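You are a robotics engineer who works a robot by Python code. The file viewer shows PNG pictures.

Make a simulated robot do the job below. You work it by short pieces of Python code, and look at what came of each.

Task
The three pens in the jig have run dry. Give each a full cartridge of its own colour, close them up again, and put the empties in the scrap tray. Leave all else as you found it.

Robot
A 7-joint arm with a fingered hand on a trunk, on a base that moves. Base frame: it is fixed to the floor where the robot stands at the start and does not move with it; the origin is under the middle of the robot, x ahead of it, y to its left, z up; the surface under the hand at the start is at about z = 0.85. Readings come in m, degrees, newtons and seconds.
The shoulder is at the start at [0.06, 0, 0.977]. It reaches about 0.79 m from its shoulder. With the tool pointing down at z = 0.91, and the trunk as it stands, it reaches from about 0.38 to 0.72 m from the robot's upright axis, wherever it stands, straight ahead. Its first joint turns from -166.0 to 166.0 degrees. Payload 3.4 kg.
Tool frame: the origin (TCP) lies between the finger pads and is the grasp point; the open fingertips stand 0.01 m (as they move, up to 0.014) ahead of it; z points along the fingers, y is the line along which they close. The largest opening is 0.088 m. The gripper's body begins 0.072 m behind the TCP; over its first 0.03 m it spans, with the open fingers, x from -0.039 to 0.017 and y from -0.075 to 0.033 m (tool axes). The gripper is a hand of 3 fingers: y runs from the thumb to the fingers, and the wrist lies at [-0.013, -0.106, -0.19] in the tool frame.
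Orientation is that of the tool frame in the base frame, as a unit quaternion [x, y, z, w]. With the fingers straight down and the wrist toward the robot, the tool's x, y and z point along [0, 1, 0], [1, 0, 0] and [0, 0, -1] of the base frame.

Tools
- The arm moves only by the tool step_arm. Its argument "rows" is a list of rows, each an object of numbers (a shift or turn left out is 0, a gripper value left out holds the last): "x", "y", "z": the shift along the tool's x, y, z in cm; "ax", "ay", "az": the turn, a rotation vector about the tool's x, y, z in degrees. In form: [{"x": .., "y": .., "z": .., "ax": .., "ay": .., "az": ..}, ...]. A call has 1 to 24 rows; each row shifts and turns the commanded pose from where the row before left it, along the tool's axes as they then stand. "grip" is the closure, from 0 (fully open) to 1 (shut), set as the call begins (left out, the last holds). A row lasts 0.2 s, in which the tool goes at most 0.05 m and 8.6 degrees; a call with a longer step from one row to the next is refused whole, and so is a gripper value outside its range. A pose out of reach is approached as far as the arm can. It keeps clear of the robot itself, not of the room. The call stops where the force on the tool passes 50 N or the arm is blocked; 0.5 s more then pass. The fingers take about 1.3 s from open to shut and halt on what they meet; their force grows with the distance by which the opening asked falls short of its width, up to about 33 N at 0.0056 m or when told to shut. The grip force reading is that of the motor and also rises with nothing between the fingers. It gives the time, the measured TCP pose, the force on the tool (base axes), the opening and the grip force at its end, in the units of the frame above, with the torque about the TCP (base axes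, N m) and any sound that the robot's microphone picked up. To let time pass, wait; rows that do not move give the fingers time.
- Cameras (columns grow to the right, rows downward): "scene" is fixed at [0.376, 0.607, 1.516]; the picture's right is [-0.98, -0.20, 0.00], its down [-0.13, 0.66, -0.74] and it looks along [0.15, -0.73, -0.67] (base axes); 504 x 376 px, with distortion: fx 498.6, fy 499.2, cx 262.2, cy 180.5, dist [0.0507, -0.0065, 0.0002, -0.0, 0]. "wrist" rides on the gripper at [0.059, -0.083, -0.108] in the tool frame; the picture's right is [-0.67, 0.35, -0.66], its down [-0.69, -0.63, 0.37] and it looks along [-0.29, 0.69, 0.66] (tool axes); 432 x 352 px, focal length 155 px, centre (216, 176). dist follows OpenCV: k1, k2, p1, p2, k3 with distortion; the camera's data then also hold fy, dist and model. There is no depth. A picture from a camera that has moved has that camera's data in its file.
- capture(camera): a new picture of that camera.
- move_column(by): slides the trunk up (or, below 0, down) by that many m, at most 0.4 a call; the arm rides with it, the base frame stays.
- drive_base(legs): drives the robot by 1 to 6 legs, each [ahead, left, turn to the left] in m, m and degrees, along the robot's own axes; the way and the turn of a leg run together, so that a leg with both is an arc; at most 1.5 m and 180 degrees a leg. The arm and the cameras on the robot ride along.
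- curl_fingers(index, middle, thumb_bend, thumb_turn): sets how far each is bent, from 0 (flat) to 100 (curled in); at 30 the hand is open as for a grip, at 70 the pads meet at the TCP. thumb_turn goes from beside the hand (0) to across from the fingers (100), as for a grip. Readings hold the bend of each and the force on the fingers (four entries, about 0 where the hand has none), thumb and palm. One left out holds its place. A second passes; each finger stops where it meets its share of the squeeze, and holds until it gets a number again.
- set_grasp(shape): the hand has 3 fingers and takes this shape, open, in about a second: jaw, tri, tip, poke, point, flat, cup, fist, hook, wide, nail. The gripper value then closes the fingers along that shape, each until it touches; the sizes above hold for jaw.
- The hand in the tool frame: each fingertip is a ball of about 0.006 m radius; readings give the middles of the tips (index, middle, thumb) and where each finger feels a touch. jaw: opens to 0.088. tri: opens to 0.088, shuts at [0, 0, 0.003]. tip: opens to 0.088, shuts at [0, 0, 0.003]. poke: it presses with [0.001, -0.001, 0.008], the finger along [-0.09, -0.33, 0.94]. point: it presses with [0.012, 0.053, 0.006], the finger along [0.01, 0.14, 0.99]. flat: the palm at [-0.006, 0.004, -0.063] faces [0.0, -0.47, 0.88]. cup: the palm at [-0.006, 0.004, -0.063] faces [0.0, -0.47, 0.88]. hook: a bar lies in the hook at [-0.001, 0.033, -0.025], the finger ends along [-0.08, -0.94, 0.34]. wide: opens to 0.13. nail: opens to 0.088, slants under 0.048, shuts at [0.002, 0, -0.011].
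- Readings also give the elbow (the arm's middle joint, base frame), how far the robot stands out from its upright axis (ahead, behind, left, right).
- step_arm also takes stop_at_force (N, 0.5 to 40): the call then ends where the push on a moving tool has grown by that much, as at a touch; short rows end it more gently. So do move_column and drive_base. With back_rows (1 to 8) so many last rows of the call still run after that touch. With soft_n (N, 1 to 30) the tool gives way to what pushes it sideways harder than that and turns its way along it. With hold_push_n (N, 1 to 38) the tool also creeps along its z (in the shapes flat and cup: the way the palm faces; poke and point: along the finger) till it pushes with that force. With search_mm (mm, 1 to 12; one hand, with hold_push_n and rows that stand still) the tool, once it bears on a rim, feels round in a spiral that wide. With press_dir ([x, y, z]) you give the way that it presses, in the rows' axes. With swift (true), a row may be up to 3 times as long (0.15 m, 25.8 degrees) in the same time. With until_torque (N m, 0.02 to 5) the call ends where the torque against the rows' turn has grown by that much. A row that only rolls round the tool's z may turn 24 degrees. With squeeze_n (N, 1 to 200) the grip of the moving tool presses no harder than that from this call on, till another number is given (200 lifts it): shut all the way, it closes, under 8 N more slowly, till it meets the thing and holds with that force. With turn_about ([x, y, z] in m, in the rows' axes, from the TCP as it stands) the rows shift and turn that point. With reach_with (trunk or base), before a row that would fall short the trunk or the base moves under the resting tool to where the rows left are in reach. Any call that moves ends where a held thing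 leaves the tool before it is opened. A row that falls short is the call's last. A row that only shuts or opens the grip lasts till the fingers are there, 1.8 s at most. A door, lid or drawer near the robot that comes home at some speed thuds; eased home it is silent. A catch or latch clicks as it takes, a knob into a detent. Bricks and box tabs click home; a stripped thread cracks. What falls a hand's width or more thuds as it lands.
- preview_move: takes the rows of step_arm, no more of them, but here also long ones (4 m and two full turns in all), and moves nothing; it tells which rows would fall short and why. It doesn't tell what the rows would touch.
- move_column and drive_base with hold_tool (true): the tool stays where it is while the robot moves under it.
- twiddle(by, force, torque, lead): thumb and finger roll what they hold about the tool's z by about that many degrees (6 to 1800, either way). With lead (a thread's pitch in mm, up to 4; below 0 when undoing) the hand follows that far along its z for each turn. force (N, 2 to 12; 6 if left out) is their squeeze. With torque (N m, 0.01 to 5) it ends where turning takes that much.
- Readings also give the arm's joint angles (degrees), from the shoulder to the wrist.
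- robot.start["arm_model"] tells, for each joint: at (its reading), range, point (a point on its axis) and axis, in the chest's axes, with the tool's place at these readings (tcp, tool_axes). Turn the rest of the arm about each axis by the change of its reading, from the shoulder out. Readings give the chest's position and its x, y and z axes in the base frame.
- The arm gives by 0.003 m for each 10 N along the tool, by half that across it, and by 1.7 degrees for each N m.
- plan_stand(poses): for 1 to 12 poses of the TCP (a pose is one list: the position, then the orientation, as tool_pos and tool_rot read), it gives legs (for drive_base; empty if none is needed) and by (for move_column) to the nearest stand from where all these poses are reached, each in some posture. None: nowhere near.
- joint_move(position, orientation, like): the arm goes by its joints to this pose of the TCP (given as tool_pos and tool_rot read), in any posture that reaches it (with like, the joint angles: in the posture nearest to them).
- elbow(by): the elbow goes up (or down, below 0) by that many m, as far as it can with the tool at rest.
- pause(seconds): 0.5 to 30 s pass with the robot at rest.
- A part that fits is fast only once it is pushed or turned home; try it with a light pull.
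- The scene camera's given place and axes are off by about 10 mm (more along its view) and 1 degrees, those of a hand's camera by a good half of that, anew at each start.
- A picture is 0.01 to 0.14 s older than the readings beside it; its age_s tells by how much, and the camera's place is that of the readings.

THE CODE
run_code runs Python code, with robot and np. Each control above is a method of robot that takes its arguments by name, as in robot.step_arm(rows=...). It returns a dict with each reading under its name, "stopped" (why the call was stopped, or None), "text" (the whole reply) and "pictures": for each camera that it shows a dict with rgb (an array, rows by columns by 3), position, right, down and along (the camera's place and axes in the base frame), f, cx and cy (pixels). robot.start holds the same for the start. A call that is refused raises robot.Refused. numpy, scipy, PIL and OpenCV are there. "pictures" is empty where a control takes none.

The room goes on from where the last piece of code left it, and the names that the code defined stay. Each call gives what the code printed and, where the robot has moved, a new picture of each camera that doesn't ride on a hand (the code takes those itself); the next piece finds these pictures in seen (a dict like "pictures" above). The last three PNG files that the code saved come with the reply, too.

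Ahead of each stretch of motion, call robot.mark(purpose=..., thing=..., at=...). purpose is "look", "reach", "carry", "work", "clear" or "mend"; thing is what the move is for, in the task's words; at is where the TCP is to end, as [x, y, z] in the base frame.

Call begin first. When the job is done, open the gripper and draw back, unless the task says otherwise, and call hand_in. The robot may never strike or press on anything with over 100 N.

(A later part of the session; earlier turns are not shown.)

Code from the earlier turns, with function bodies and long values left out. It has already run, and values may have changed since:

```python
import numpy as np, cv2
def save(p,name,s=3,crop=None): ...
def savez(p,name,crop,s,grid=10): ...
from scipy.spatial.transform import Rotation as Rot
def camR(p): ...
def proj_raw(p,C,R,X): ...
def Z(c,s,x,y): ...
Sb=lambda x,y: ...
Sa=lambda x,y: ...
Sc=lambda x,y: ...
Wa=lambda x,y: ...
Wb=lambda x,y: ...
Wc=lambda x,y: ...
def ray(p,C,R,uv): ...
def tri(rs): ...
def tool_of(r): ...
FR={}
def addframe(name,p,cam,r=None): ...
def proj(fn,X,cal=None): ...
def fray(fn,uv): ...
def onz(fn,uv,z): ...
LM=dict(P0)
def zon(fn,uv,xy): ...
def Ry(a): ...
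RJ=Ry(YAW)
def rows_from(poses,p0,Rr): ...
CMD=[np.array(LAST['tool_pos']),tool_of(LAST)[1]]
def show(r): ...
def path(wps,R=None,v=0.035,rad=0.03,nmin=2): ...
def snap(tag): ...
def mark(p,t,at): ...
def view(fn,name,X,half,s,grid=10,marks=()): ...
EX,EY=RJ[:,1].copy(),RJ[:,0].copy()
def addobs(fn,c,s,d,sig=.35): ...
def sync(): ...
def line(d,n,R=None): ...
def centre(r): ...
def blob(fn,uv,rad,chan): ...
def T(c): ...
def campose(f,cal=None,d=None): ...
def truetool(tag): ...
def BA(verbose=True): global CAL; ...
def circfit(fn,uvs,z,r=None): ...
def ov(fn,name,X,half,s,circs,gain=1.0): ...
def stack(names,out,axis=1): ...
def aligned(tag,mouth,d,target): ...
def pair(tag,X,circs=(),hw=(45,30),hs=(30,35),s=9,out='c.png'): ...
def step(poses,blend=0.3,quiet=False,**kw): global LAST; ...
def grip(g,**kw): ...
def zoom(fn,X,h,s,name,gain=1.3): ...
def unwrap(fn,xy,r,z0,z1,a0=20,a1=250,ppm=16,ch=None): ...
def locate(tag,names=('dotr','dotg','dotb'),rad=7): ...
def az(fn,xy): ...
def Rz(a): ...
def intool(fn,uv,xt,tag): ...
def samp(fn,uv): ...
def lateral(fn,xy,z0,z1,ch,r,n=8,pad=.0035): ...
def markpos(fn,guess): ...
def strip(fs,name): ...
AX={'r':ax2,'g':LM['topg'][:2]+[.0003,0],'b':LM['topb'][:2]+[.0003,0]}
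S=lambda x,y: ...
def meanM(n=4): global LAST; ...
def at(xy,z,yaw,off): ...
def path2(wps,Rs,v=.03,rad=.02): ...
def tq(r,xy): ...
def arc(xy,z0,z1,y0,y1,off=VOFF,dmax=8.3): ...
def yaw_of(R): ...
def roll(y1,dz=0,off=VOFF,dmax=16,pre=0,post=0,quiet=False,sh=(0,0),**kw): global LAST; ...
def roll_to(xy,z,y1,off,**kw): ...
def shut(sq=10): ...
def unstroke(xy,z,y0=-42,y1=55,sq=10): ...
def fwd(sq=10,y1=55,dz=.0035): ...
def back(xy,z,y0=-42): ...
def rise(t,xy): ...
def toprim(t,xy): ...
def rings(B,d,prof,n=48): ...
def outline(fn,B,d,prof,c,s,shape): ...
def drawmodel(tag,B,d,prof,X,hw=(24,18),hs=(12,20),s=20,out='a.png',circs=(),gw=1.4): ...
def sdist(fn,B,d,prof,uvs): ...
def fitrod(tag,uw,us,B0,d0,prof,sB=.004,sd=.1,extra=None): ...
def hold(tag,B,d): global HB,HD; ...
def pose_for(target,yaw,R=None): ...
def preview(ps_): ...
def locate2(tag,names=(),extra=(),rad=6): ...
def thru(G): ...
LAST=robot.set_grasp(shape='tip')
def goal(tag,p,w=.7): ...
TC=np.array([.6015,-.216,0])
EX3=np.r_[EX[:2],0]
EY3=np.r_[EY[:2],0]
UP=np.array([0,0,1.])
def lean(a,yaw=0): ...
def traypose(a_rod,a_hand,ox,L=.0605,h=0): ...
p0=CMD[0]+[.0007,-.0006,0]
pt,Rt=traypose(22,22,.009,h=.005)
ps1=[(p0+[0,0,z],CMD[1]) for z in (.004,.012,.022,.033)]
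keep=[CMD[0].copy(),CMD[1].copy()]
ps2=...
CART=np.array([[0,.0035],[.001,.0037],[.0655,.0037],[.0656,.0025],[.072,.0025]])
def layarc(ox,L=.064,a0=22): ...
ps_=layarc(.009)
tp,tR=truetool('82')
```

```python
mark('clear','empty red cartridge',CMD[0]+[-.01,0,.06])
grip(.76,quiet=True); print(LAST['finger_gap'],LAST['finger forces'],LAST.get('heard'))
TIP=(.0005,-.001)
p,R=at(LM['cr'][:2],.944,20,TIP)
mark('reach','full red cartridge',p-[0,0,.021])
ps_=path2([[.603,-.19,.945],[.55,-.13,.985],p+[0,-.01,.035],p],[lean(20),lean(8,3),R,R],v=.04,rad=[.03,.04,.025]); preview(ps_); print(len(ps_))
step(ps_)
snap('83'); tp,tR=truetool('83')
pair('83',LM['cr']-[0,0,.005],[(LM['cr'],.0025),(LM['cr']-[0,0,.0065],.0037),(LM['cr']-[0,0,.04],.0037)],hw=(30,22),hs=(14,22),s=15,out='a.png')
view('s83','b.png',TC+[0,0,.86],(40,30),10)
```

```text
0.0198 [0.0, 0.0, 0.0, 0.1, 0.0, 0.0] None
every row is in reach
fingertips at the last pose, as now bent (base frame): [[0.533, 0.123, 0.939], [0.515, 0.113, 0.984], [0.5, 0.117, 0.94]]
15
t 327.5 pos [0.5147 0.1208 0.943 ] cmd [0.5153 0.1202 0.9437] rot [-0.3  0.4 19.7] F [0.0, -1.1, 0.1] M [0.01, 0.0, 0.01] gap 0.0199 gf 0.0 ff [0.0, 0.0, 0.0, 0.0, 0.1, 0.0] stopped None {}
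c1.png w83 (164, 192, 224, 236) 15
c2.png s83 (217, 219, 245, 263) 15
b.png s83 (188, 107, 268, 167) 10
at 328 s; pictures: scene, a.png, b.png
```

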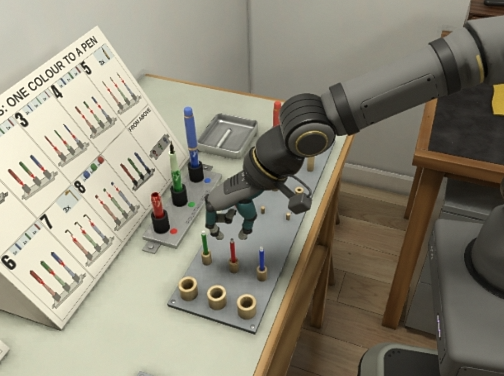

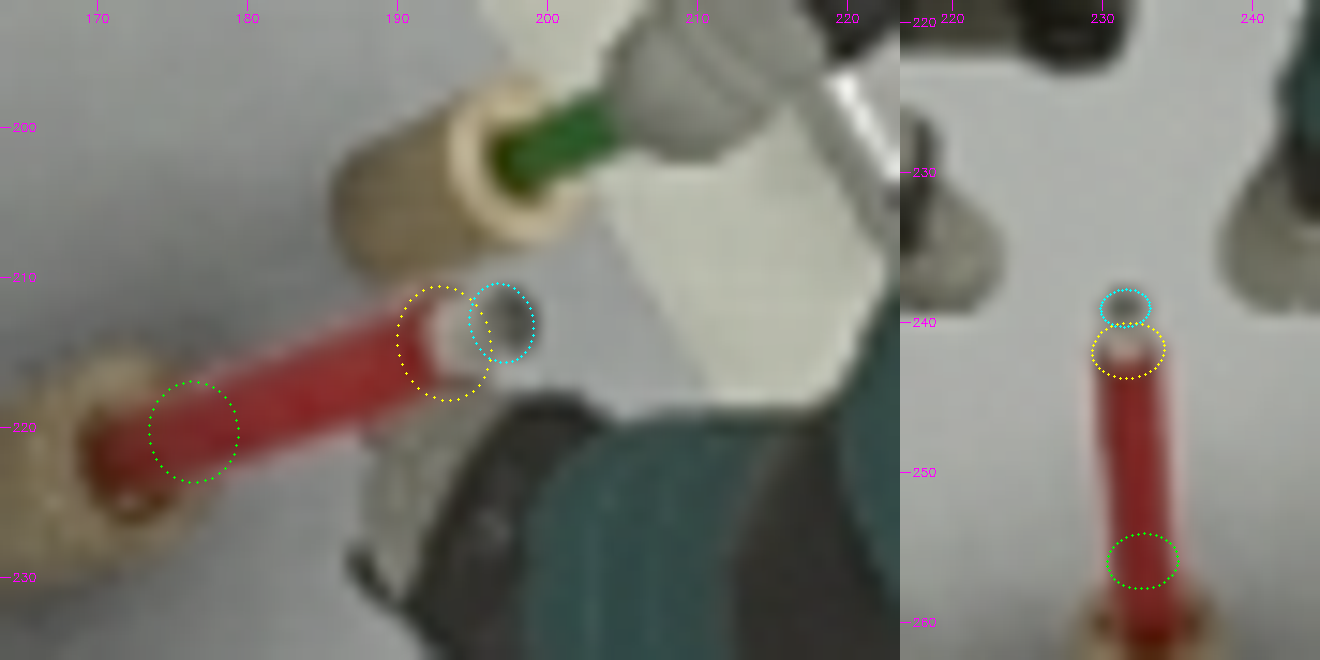

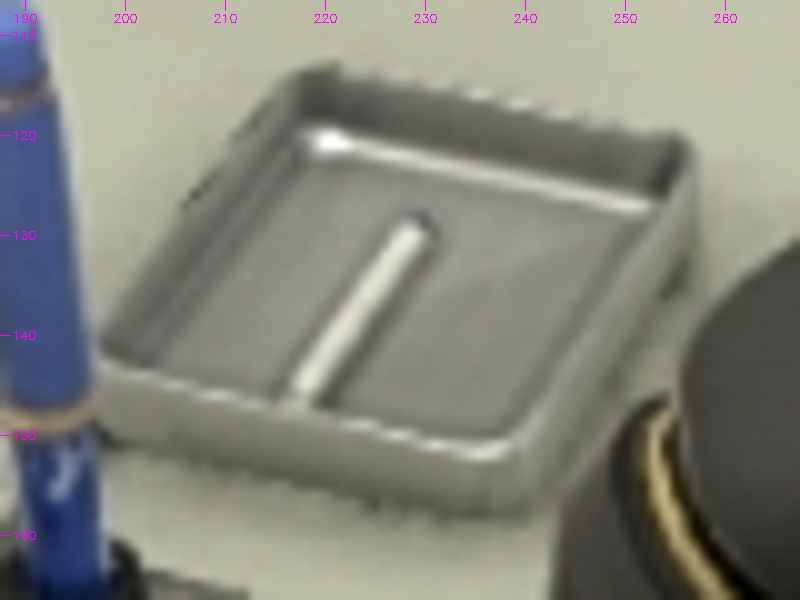

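```python
locate2('83',(),[('cr',(197.5,212.5))])
p,R=at(LM['cr'][:2],.9234,20,TIP); p=goal('83',p,.8)
step(path([p],R,v=.009),blend=0)
snap('84'); tp,tR=truetool('84')
pair('84',LM['cr']-[0,0,.012],[(LM['cr'],.0025),(LM['cr']-[0,0,.0065],.0037),(LM['cr']-[0,0,.03],.0037)],hw=(24,18),hs=(14,18),s=18,out='a.png')
print(proj('w84',LM['cr']),tR.T@(LM['cr']-tp))
```

```text
83 d [-0.6 -0.  -0.3 -0.   0.  -0. ] res [-0.  0.] [0.5141 0.1208 0.9427]
t 328.7 pos [0.5174 0.1186 0.9251] cmd [0.5164 0.1195 0.9242] rot [-0.3  0.4 19.7] F [0.0, -0.1, 0.2] M [-0.02, 0.01, 0.02] gap 0.0199 gf 0.1 ff [0.0, 0.0, 0.0, 0.1, 0.0, 0.0] stopped None {}
c1.png w84 (176, 193, 224, 229) 18
c2.png s84 (217, 226, 245, 262) 18
[[208.5975 209.0714]] [ 0.0021 -0.0027 -0.0056]
at 329 s; pictures: scene, a.png
```

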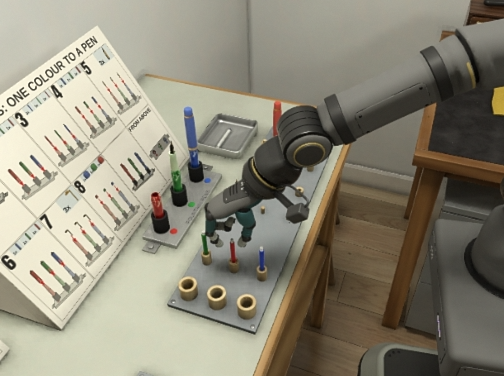

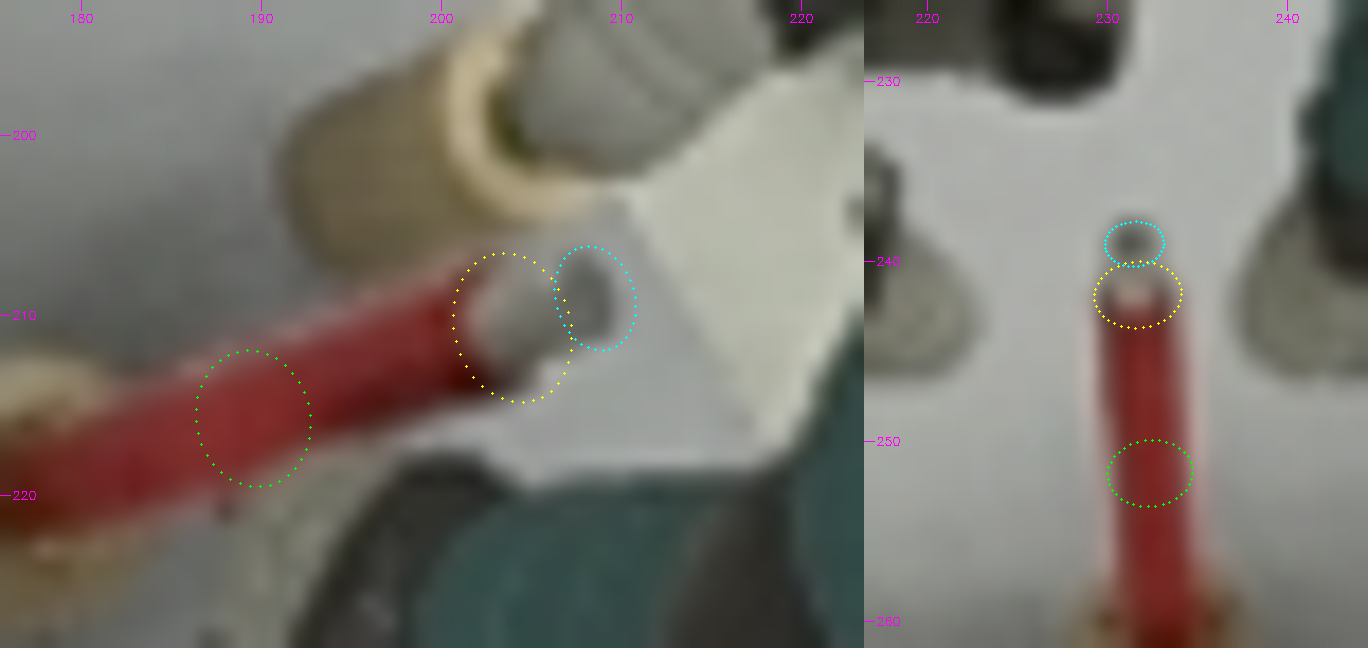

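```python
locate2('84',(),[('cr',(207.9,209.1)),(LM['cr']-[0,0,.03],(189.5,215.3))])
tp,tR=truetool('84'); e=tR.T@(LM['cr']-tp); print('top in tool',np.round(e*1000,1))
p=CMD[0]+tR@(e-np.array([.0005,-.001,-.0074]))*.85
step([(p,CMD[1])]*2,blend=0,grip=1.0,squeeze_n=12)
if LAST['finger forces'][4]<6: grip(1.0)
print(LAST['fingertips'],LAST['touch'])
ok=LAST['finger forces'][4]>6 and LAST['finger_gap']>.0005
if ok:
    mark('carry','full red cartridge',np.r_[AX['r'],.95])
    p0=CMD[0].copy(); r=step([(p0+[0,0,z],CMD[1]) for z in (.002,.005,.009,.014,.019,.024,.029)],stop_at_force=8)
    print(LAST['fingertips'],LAST['touch'])
snap('85'); tp,tR=truetool('85')
CART=np.array([[0,.0033],[.001,.0037],[.0675,.0037],[.0676,.0025],[.074,.0025]])
drawmodel('85',tp+tR@np.array([.0005,-.001,.0666]),-tR[:,2],CART,tp+tR@np.array([0,0,.03]),hw=(34,22),hs=(14,28),s=13)
```

```text
84 d [-0.1 -0.3  0.4 -0.   0.2  0. ] res [ 0.3 -0.2 -0.2  0.3] [0.5173 0.1183 0.9255]
top in tool [ 2.4 -2.5 -5.2]
t 329.7 pos [0.514  0.1213 0.9223] cmd [0.5148 0.1208 0.9223] rot [-0.3  0.4 19.7] F [-0.5, 0.0, 0.7] M [-0.03, 0.02, -0.01] gap 0.0003 gf 12.4 ff [3.0, 0.1, 0.1, 0.0, 3.1, 0.0] stopped None {}
t 330.4 pos [0.5141 0.1212 0.9222] cmd [0.5148 0.1208 0.9223] rot [-0.3  0.4 19.7] F [-0.2, 0.0, -0.5] M [-0.05, 0.0, 0.0] gap 0.0011 gf 5.2 ff [5.0, 0.0, 0.0, 0.0, 5.4, 0.0] stopped None {}
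[[0.0019, 0.0053, 0.004], [-0.0064, -0.0025, -0.0459], [0.0, -0.0088, 0.0026]] [[0.0004, 0.0022, 0.004], None, [-0.0008, -0.0048, 0.0022]]
c1.png w85 (152, 195, 220, 239) 13
c2.png s85 (218, 227, 246, 283) 13
at 330 s; pictures: scene, a.png
```

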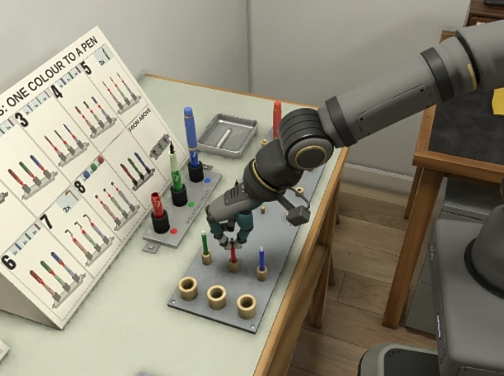

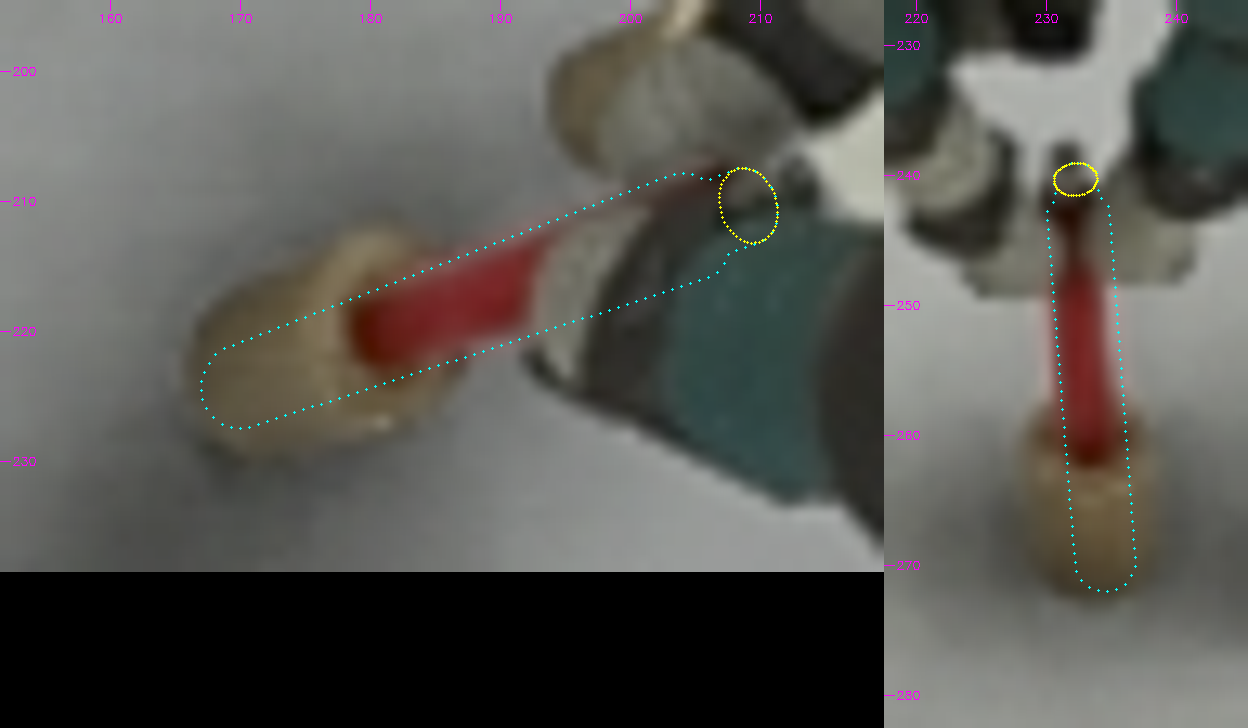

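```python
mark('carry','full red cartridge',np.r_[AX['r'],.949])
p0=CMD[0].copy(); r=step([(p0+[0,0,z],CMD[1]) for z in (.002,.006,.011,.016,.021,.026)],stop_at_force=8)
print(LAST['fingertips'],LAST['touch'])
if not r['stopped'] and r['finger forces'][4]>3:
    p,R=at(AX['r'],1.011,20,(.0003,-.001))
    ps_=path([CMD[0]+[0,0,.075],p+[0,0,.02],p],R,v=.035,rad=[.035,.015]); print(np.round([q for q,_ in ps_],3))
    step(ps_)
snap('86'); locate('86'); tp,tR=truetool('86')
drawmodel('86',tp+tR@np.array([.0003,-.001,.0645]),-tR[:,2],CART,tp+tR@np.array([0,0,.04]),hw=(34,22),hs=(14,28),s=13,circs=[(np.r_[AX['r'],.939],.0065)])
```

```text
t 332.3 pos [0.5165 0.12   0.947 ] cmd [0.5153 0.1206 0.9479] rot [-0.3  0.4 19.7] F [-0.5, -0.1, -0.4] M [0.01, 0.0, 0.0] gap 0.0012 gf 5.9 ff [5.9, 0.1, 0.1, 0.0, 5.9, 0.1] stopped None {}
[[0.0019, 0.0053, 0.004], [-0.0069, -0.0017, -0.0484], [0.0014, -0.009, 0.0015]] [[0.0004, 0.0018, 0.0034], None, [0.0003, -0.005, 0.0027]]
[[0.515 0.121 0.959]
 [0.515 0.121 0.978]
 [0.517 0.12  1.003]
 [0.536 0.111 1.023]
 [0.565 0.098 1.026]
 [0.594 0.085 1.027]
 [0.622 0.072 1.029]
 [0.645 0.062 1.03 ]
 [0.659 0.055 1.022]
 [0.659 0.055 1.011]]
t 334.8 pos [0.6589 0.0545 1.011 ] cmd [0.6593 0.0549 1.011 ] rot [-0.3  0.4 19.7] F [0.7, -0.2, -0.4] M [0.0, 0.0, 0.01] gap 0.0 gf 11.8 ff [0.0, 0.0, 0.0, 0.0, 0.0, 0.0] stopped None {'heard': 'thud, thud'}
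86 d [ 1.2 -0.5 -0.2 -0.1 -0.3  0.1] cost 1.3 [0.6601 0.054  1.0108]
c1.png w86 (150, 195, 218, 239) 13
c2.png s86 (137, 151, 165, 207) 13
at 335 s; pictures: scene, a.png
```

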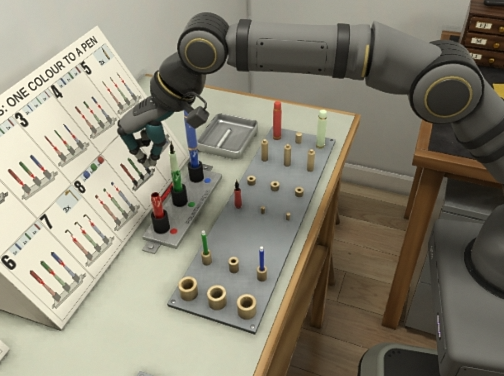

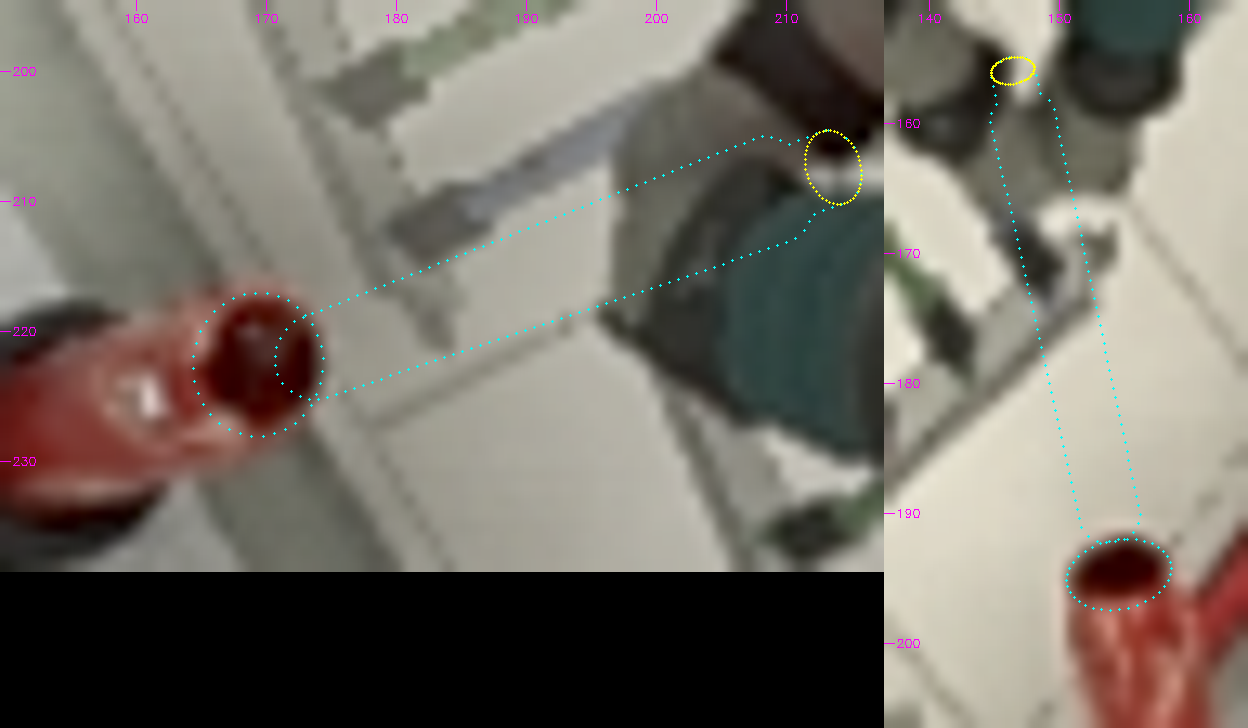

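```python
save(FR['s86']['p'],'a.png',5,(110,130,330,320))
save(FR['w86']['p'],'b.png',2.8)
print(LAST['text'])
```

```text
clock: 334.8
tool_pos: [0.6589, 0.0545, 1.011]
tool_rot: [0.641, 0.768, -0.004, 0.0]
wrist_force: [0.7, -0.2, -0.4]
moment: [0.0, 0.0, 0.01]
finger_gap: 0.0
grasp_force: 11.8
shape: tip
bend: [71.0, 100.0, 69.0, 100.0]
finger forces: [0.0, 0.0, 0.0, 0.0, 0.0, 0.0]
fingertips: [[0.0017, 0.0008, 0.0027], [-0.0074, -0.002, -0.0499], [-0.0011, -0.005, 0.0004]]
joint angles: [1.3, 38.5, 8.0, 50.4, -1.2, 54.9, -6.6]
elbow: [0.2482, 0.0031, 1.1599]
joints allow a turn about the tool's z of: [50.0, -30.0]
trunk travel left (down, up): [-0.45, 0.14]
robot x, y, heading: [0.003, 0.0019, -0.1]
stands out: [0.697, 0.245, 0.239, 0.237]
chest position: [0.0003, 0.0002, 0.9765]
chest axes: [[1.0, 0.0, 0.0], [0.0, 1.0, -0.0006], [0.0, 0.0006, 1.0]]
heard: thud, thud
at 335 s; pictures: a.png, b.png
```

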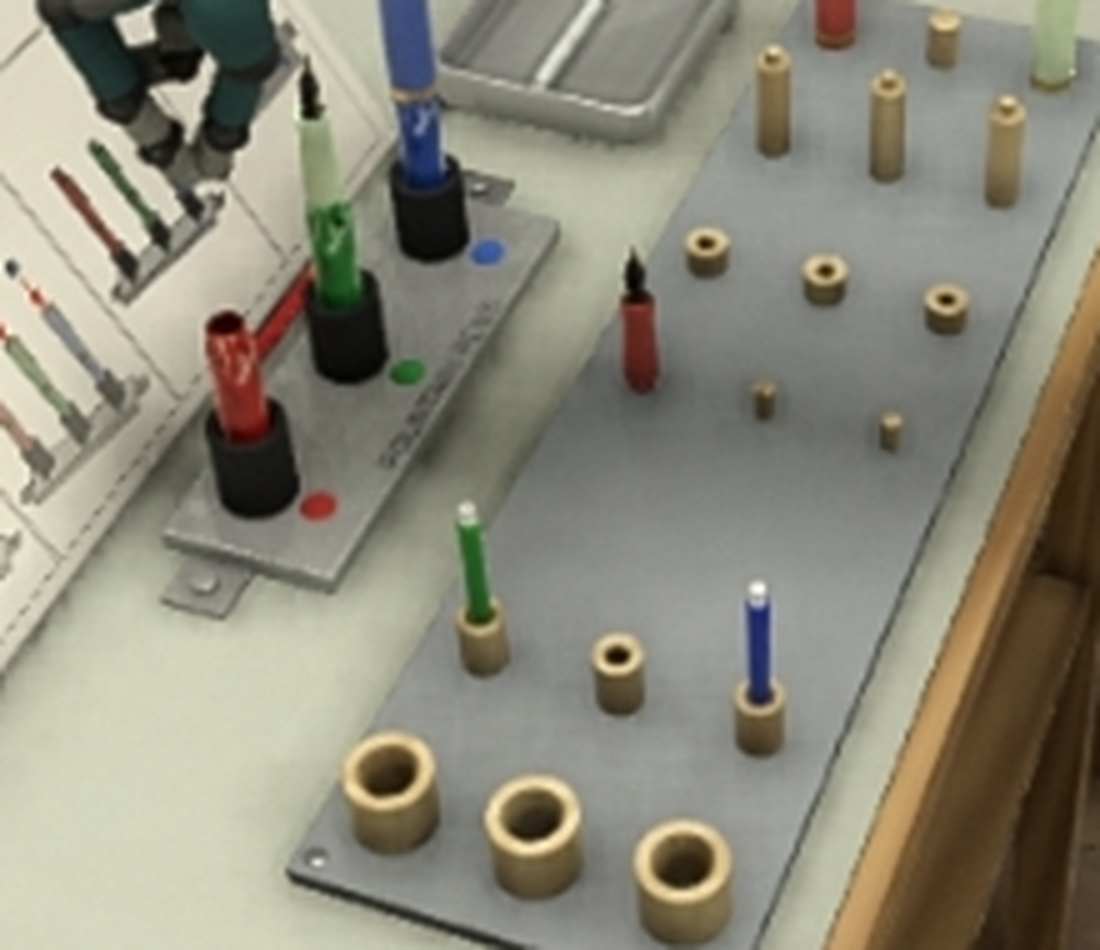

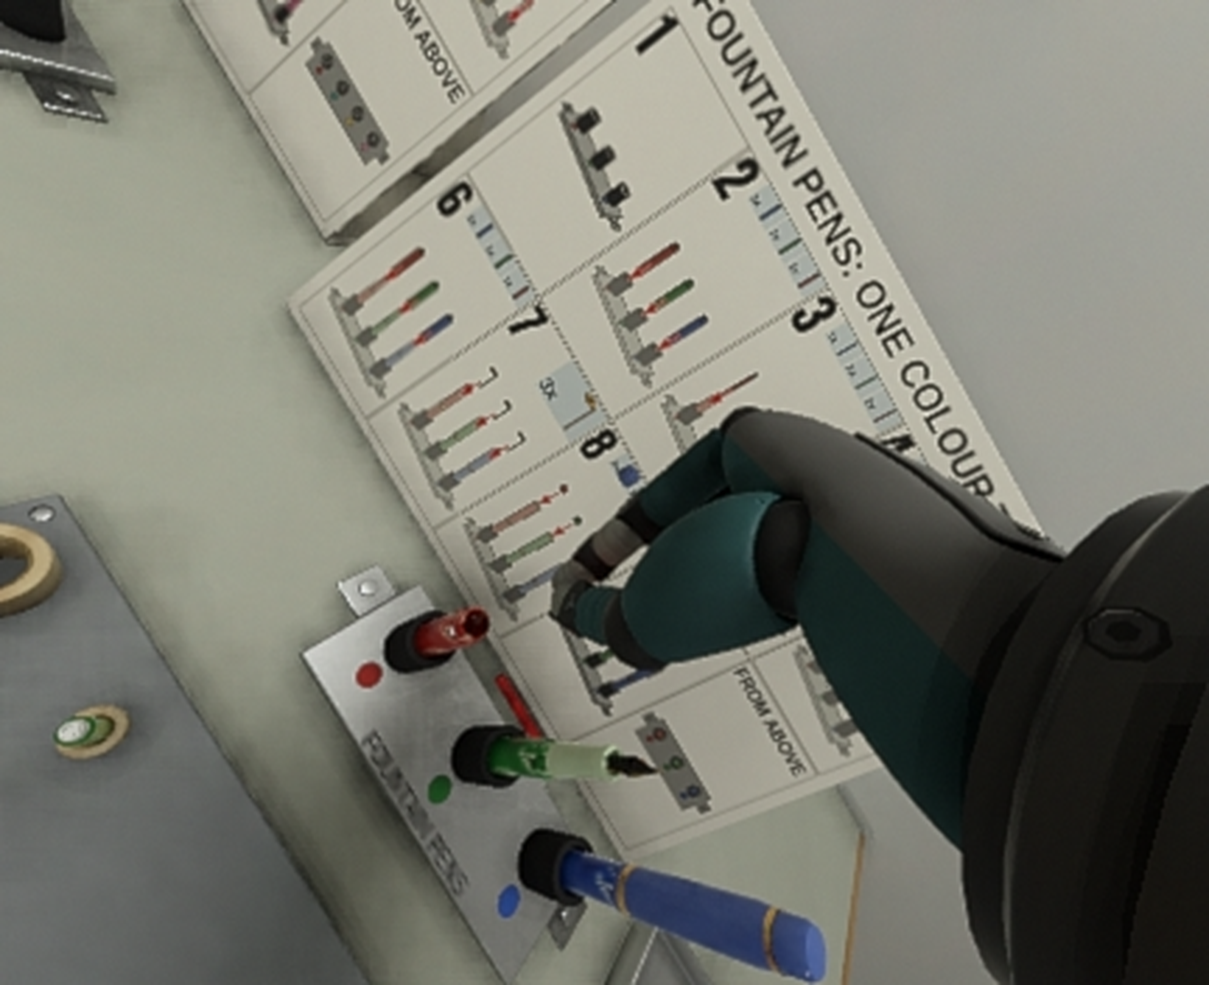

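```python
X0=np.r_[AX['g'],.854]+.033*EX3+.02*EY3
pair('86',X0,[],hw=(32,42),hs=(30,30),s=12,out='a.png')
```

```text
c1.png w86 (144, 201, 208, 285) 12
c2.png s86 (128, 176, 188, 236) 12
at 335 s; pictures: a.png
```

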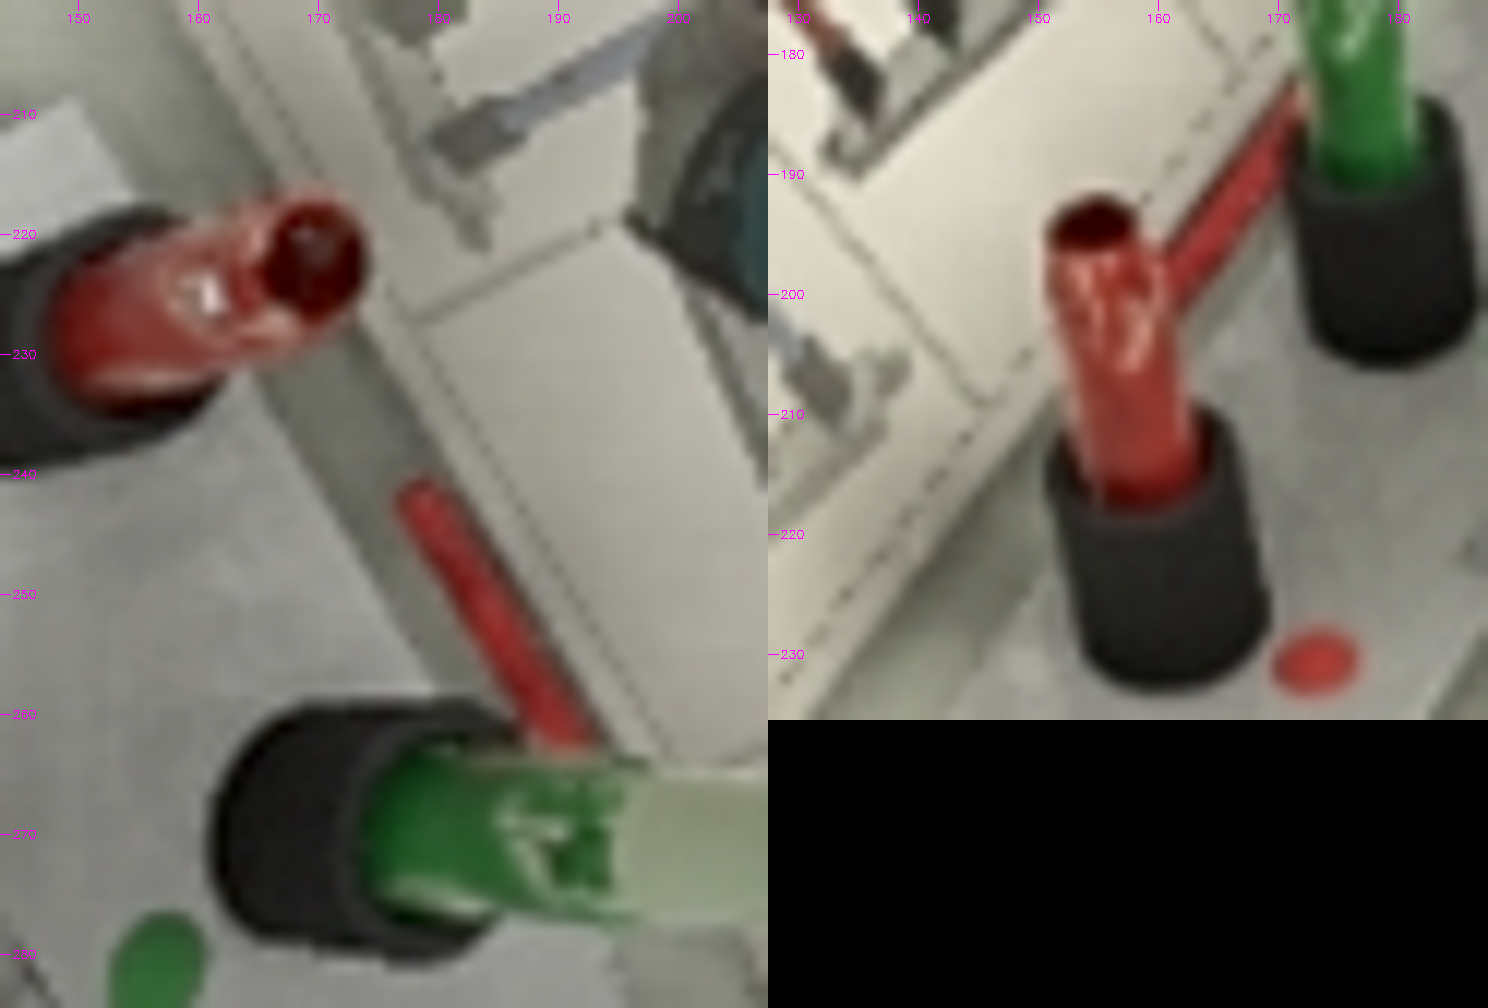

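```python
O=np.r_[AX['g'],0]
def J(X): X=np.array(X)-O; return np.round(np.array([X@EX3,X@EY3,X[2]])*1000,1)
def Wd(u,v,z): return O+u*EX3+v*EY3+z*UP
cw=(144,201);cs=(128,176)
for nm,p,z in[('cart end',(415,490),.8537),('cart mid',(485,615),.8537),('cart',(562,745),.8537),('jig back',(250,385),.86),('jig back',(435,690),.86),('jig corner',(72,100),.86),('board edge',(345,320),.853),('board edge',(600,735),.853),('board edge',(170,20),.853)]:
    print('w',nm,J(onz('w86',Z(cw,12,*p),z)))
for nm,p,z in[('cart',(1178,275),.8537),('cart',(1285,110),.8537),('jig back',(950,710),.86),('jig back',(1280,220),.86),('board edge',(810,700),.853),('board edge',(1040,425),.853)]:
    print('s',nm,J(onz('s86',Z(cs,12,p[0]-768,p[1]),z)))
# board edge line: height at which both views agree
for z in(.85,.853,.856,.86):
    print(z,J(onz('w86',Z(cw,12,345,320),z))[0],J(onz('s86',Z(cs,12,1040-768,425),z))[0])
for z in(.852,.8537,.856,.86):
    print('cart',z,J(onz('w86',Z(cw,12,485,615),z))[0],J(onz('s86',Z(cs,12,1232-768,192),z))[0])
save(FR['w75']['p'],'b.png',6,(205,20,400,160)); save(FR['w86']['p'],'a.png',6,(95,0,320,180))
```

```text
w cart end [ 38.   21.1 853.7]
w cart mid [ 37.2  -0.  853.7]
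w cart [ 36.8 -22.6 853.7]
w jig back [ 22.9  49.9 860. ]
w jig back [ 22.6  -0.2 860. ]
w jig corner [ 22.7  96.4 860. ]
w board edge [ 42.8  47.4 853. ]
w board edge [ 42.9 -26.4 853. ]
w board edge [ 44.   99.2 853. ]
s cart [ 38.3  -0.4 853.7]
s cart [ 40.2 -40.1 853.7]
s jig back [ 22.6  95.6 860. ]
s jig back [ 25.2 -11.2 860. ]
s board edge [ 46.9  95.4 853. ]
s board edge [ 42.9  35.1 853. ]
0.85 44.3 44.8
0.853 42.8 42.9
0.856 41.4 41.0
0.86 39.4 38.5
cart 0.852 38.0 40.2
cart 0.8537 37.2 39.2
cart 0.856 36.1 37.8
cart 0.86 34.2 35.3
at 335 s; pictures: b.png, a.png
```

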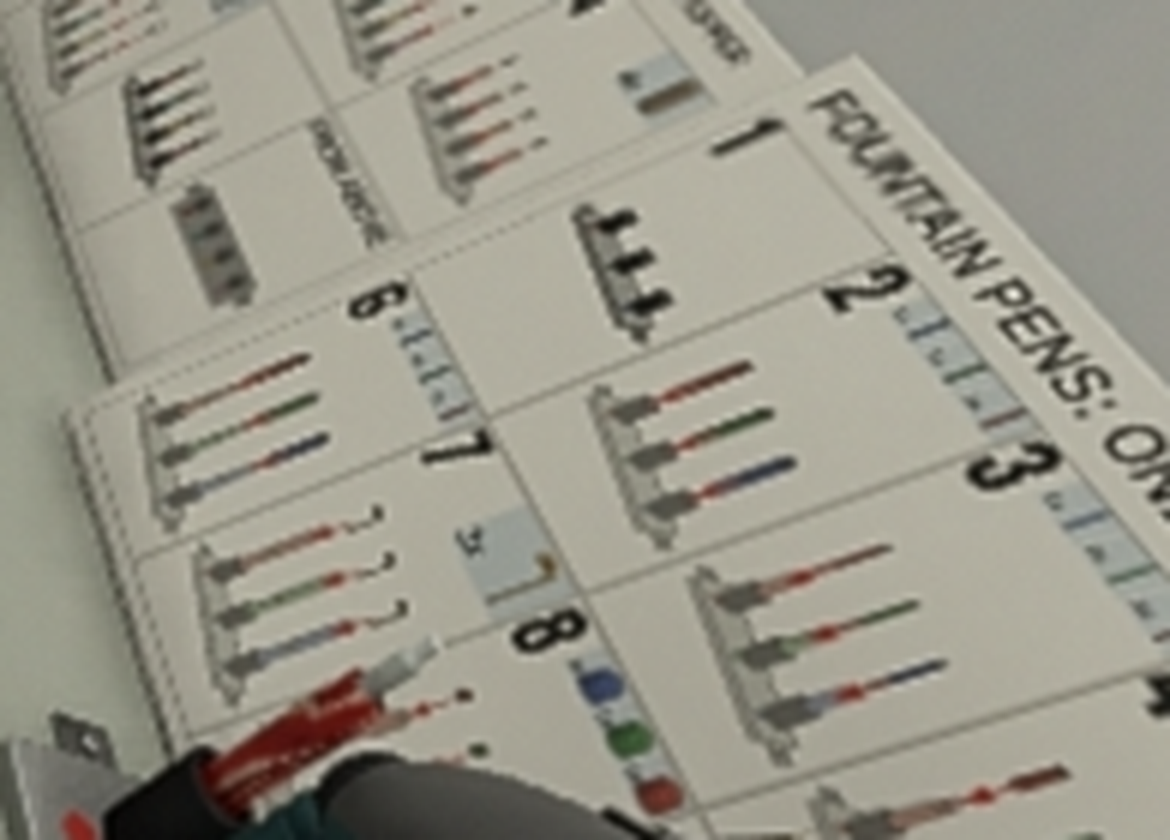

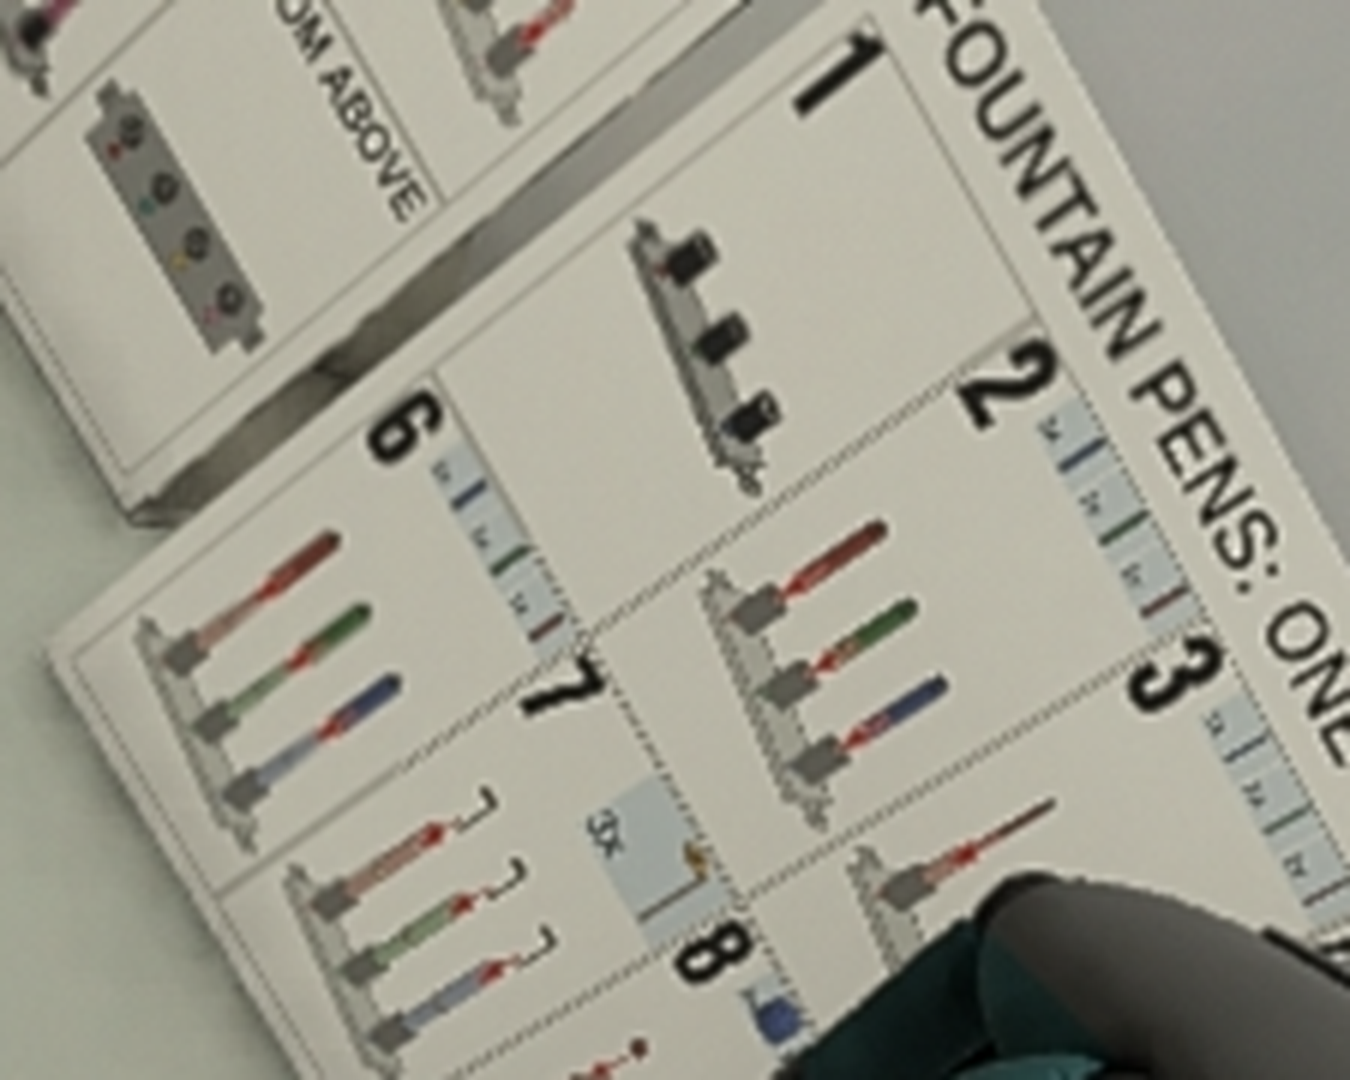

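```python
c75=(205,20);c86=(95,0)
prs=[('corner',(66,412),(47,650)),('6 top',(410,280),(436,372)),('7 top',(490,418),(585,640)),('8 top',(590,598),(742,900)),('2 top',(890,258),(1037,322)),('1 top',(790,120),(885,45)),('7 bot',(135,565),(217,898))]
BP=[]
for n,a,b in prs:
    X,e=tri([fray('w75',Z(c75,6,*a)),fray('w86',Z(c86,6,*b))]); BP.append(J(X)); print(n,J(X),np.round(np.array(e)*1000,1))
BP=np.array(BP); co=np.linalg.lstsq(np.c_[np.ones(len(BP)),BP[:,2]-850,BP[:,1]],BP[:,0],rcond=None)[0]; print('u = a + b*(z-850) + c*v',co,np.degrees(np.arctan(co[1])))
print(robot.start.keys())
print(robot.start['text'][:3000])
save(FR['s78']['p'],'a.png',8,(100,80,220,200)); save(FR['s83']['p'],'b.png',8,(190,130,330,260))
```

```text
corner [ 48.4 292.7 851.4] [0.6 0.6]
6 top [118.6 283.4 973.1] [0.1 0.1]
7 top [112.1 200.9 975.3] [0. 0.]
8 top [114.5 121.5 975.3] [0.7 0.7]
2 top [ 179.7  202.2 1086.3] [1. 1.]
1 top [ 176.4  271.8 1087.7] [0.2 0.2]
7 bot [ 49.8 203.4 859.1] [0.2 0.2]
u = a + b*(z-850) + c*v [41.3457  0.5572  0.0203] 29.12515739936641
dict_keys(['stopped', 'text', 'clock', 'tool_pos', 'tool_rot', 'wrist_force', 'moment', 'finger_gap', 'grasp_force', 'shape', 'bend', 'finger forces', 'fingertips', 'joint angles', 'elbow', 'trunk travel left (down, up)', 'robot x, y, heading', 'stands out', 'chest position', 'chest axes', 'pictures', 'arm_model'])
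clock: 0.0
tool_pos: [0.4616, 0.0526, 1.069]
tool_rot: [0.707, 0.707, 0.0, 0.0]
wrist_force: [0.3, 0.1, -0.8]
moment: [0.0, -0.01, -0.03]
finger_gap: 0.0875
grasp_force: 0.1
shape: jaw
bend: [30.0, 30.0, 30.0, 97.0]
finger forces: [0.1, 0.1, 0.0, 0.1, 0.0, 0.0]
fingertips: [[0.0056, 0.049, 0.0028], [-0.0089, 0.0496, 0.0028], [0.0002, -0.0497, 0.0012]]
joint angles: [-4.2, -10.2, 2.9, 102.9, -5.0, 50.6, 9.1]
elbow: [0.0471, -0.0, 1.2368]
trunk travel left (down, up): [-0.45, 0.14]
robot x, y, heading: [0.003, 0.0019, -0.1]
stands out: [0.526, 0.245, 0.239, 0.237]
chest position: [0.0002, 0.0008, 0.9773]
chest axes: [[1.0, 0.0, 0.0005], [0.0, 1.0, -0.0006], [-0.0005, 0.0006, 1.0]]
at 335 s; pictures: a.png, b.png
```

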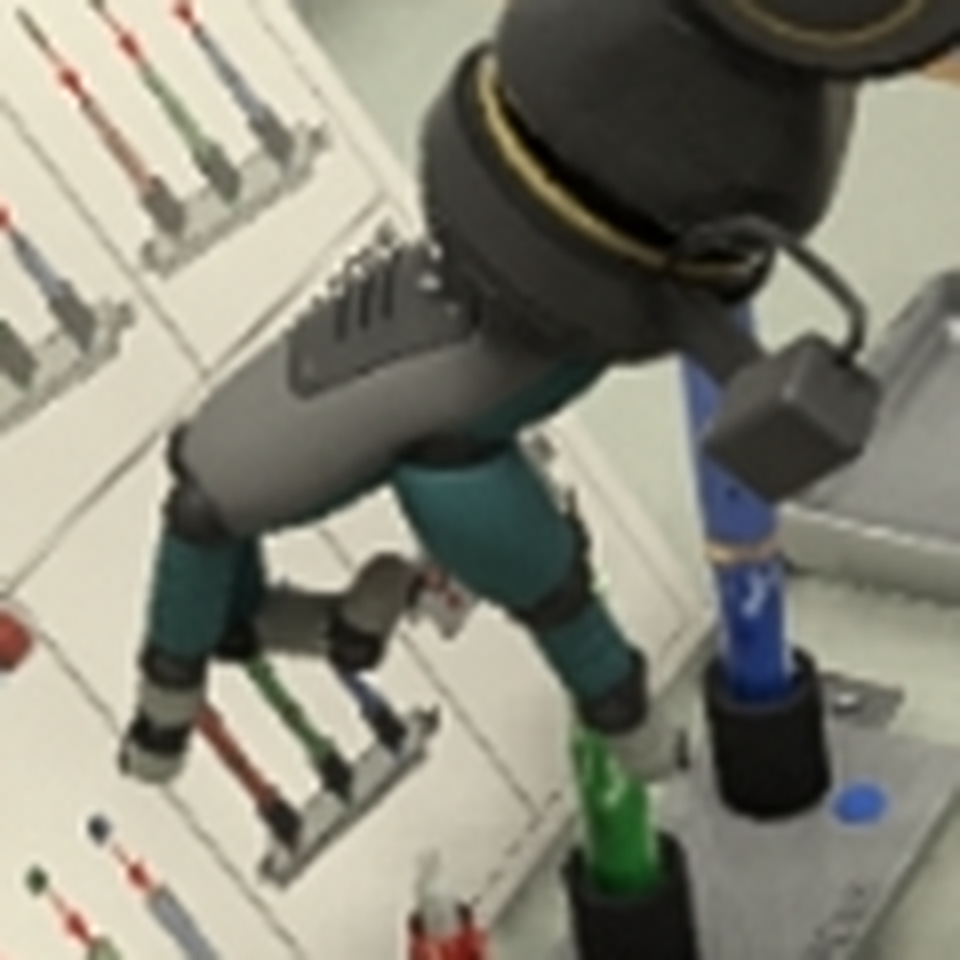

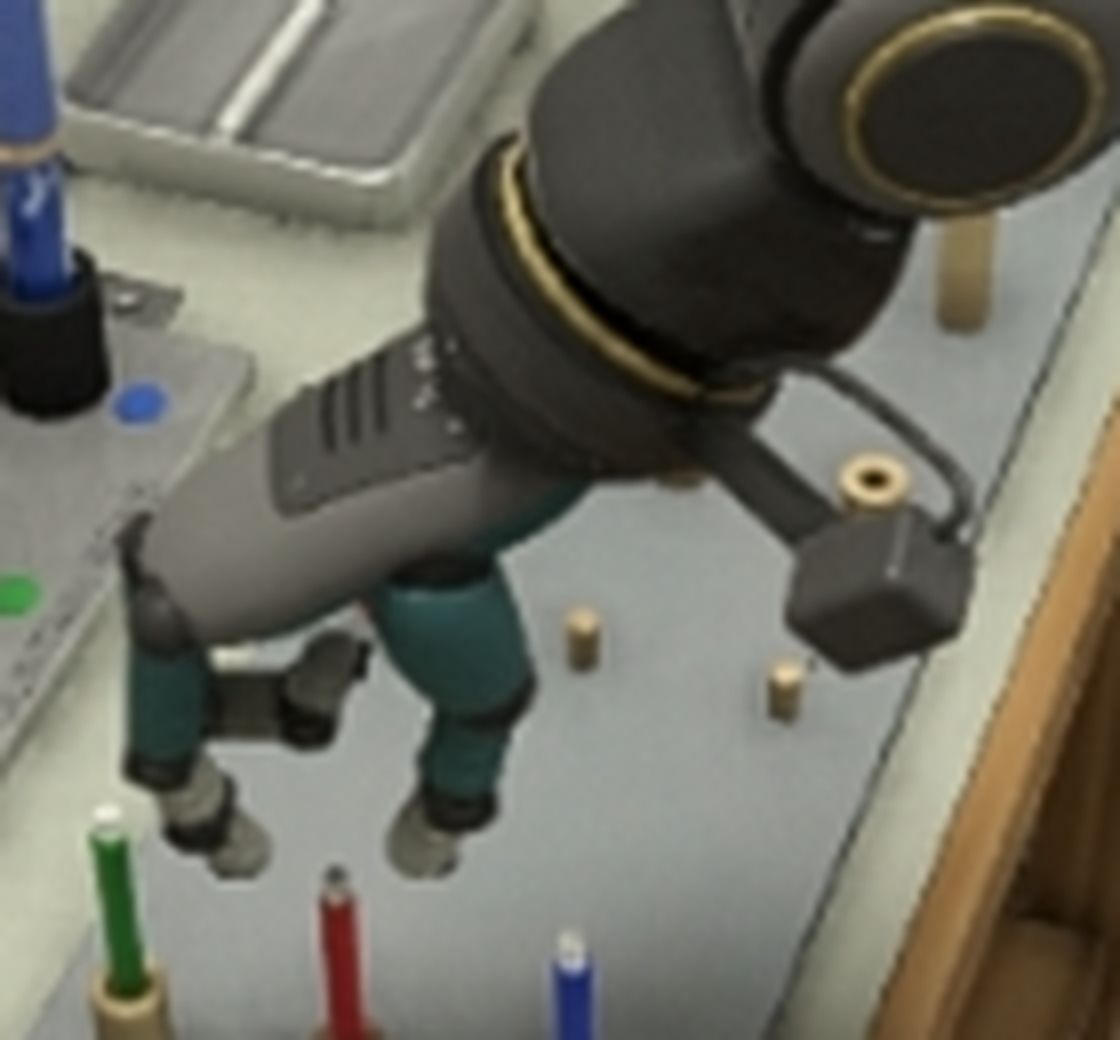

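```python
def intool(tag,uv,x):
    tp,tR=truetool(tag); C,d=fray('s'+tag,uv); C=tR.T@(C-tp); d=tR.T@d; return np.round((C+d*(x-C[0])/d[0])*1000,1)
c=(100,80)
for n,p,x in[('idx MCP',(192,510),.010),('idx PIP',(168,665),.006),('idx DIP',(155,735),.003),('idx tip',(152,755),.001),('th base',(450,450),.0),('th MCP',(555,605),0),('th IP',(615,700),0),('th tip',(650,750),0),('thenar L',(400,490),0),('thenar L2',(450,570),0),('thenar R',(570,520),0),
  ('palm a',(240,535),.014),('palm b',(400,470),.014),('back a',(185,430),-.012),('back b',(300,320),-.012),('back c',(420,240),-.012),('flange low',(600,365),.02),('flange',(680,352),.0),('flange r',(775,270),-.013),('flange l',(422,170),-.013),('cam',(790,420),.062),('mid PIP',(235,640),-.009),('mid DIP',(355,645),-.009),('mid tip',(395,580),-.008)]:
    print(n,intool('78',Z(c,8,*p),x))
print()
c=(190,130)
for n,p,x in[('idx MCP',(160,620),.010),('idx PIP',(160,770),.006),('idx DIP',(195,830),.003),('idx tip',(240,850),.001),('th base',(440,570),.0),('th MCP',(485,715),0),('th IP',(460,812),0),('th tip',(415,850),0),('mid DIP',(308,725),-.009),('mid tip',(340,660),-.008)]:
    print(n,intool('83',Z(c,8,*p),x))
print(robot.start['arm_model'])
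snap('87'); pair('87',X0,[],hw=(32,42),hs=(30,30),s=8,out='a.png')
```

```text
idx MCP [ 10.   25.4 -66.1]
idx PIP [  6.   38.8 -25.4]
idx DIP [ 3.  46.1 -4.9]
idx tip [ 1.  48.5  2.1]
th base [  0.  -21.3 -71.9]
th MCP [  0.  -35.7 -34.6]
th IP [  0.  -44.1 -10.5]
th tip [  0.  -49.4   2.7]
thenar L [  0.  -10.6 -62.6]
thenar L2 [  0.  -16.9 -43.4]
thenar R [  0.  -41.3 -55.2]
palm a [ 14.   16.4 -63.3]
palm b [ 14.  -15.4 -78.1]
back a [-12.   30.8 -67.9]
back b [-12.    4.8 -92.9]
back c [ -12.   -20.  -110.3]
flange low [  20.   -56.  -105.5]
flange [  0.  -66.4 -93.8]
flange r [ -13.   -83.3 -102.5]
flange l [ -13.   -22.5 -124.5]
cam [  62.   -95.1 -124.6]
mid PIP [ -9.   30.2 -19. ]
mid DIP [ -9.    7.  -17.5]
mid tip [ -8.   -3.7 -34.6]

idx MCP [ 10.   26.4 -68.6]
idx PIP [  6.   30.3 -25.5]
idx DIP [ 3.  25.6 -5.6]
idx tip [ 1.  17.9  2.4]
th base [  0.  -22.4 -70.3]
th MCP [  0.  -29.3 -32.9]
th IP [  0.  -23.9  -6.6]
th tip [  0.  -15.1   4. ]
mid DIP [ -9.    4.2 -21.1]
mid tip [ -8.   -2.8 -39.4]
{'at': [-4.21, -10.24, 2.89, 102.93, -4.96, 50.63, 9.11], 'range': [[-164.0, 164.0], [-84.0, 118.0], [-147.0, 147.0], [2.0, 147.0], [-164.0, 164.0], [-115.0, 115.0], [-172.0, 172.0]], 'point': [[0.0604, -0.0005, -0.1532], [0.0605, -0.0006, 0.0003], [0.0467, -0.0016, 0.0772], [0.0479, 0.0001, 0.2626], [0.1481, 0.0127, 0.2921], [0.3574, 0.0386, 0.2821], [0.3996, 0.0386, 0.2261]], 'axis': [[-0.0005, 0.0006, -1.0], [-0.0735, 0.9973, 0.0006], [-0.1768, -0.0136, 0.9842], [-0.1229, 0.9924, -0.0083], [0.9913, 0.1224, -0.0476], [-0.1265, 0.9874, -0.0946], [0.6015, 0.0005, -0.7989]], 'slides': [False, False, False, False, False, False, False], 'tcp': [0.4633, 0.0514, 0.0922], 'tool_axes': [[0.0, 1.0, 0.0006], [1.0, 0.0, -0.0004], [-0.0004, 0.0006, -1.0]]}
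c1.png w87 (144, 201, 208, 285) 8
c2.png s87 (128, 176, 188, 236) 8
at 335 s; pictures: a.png
```

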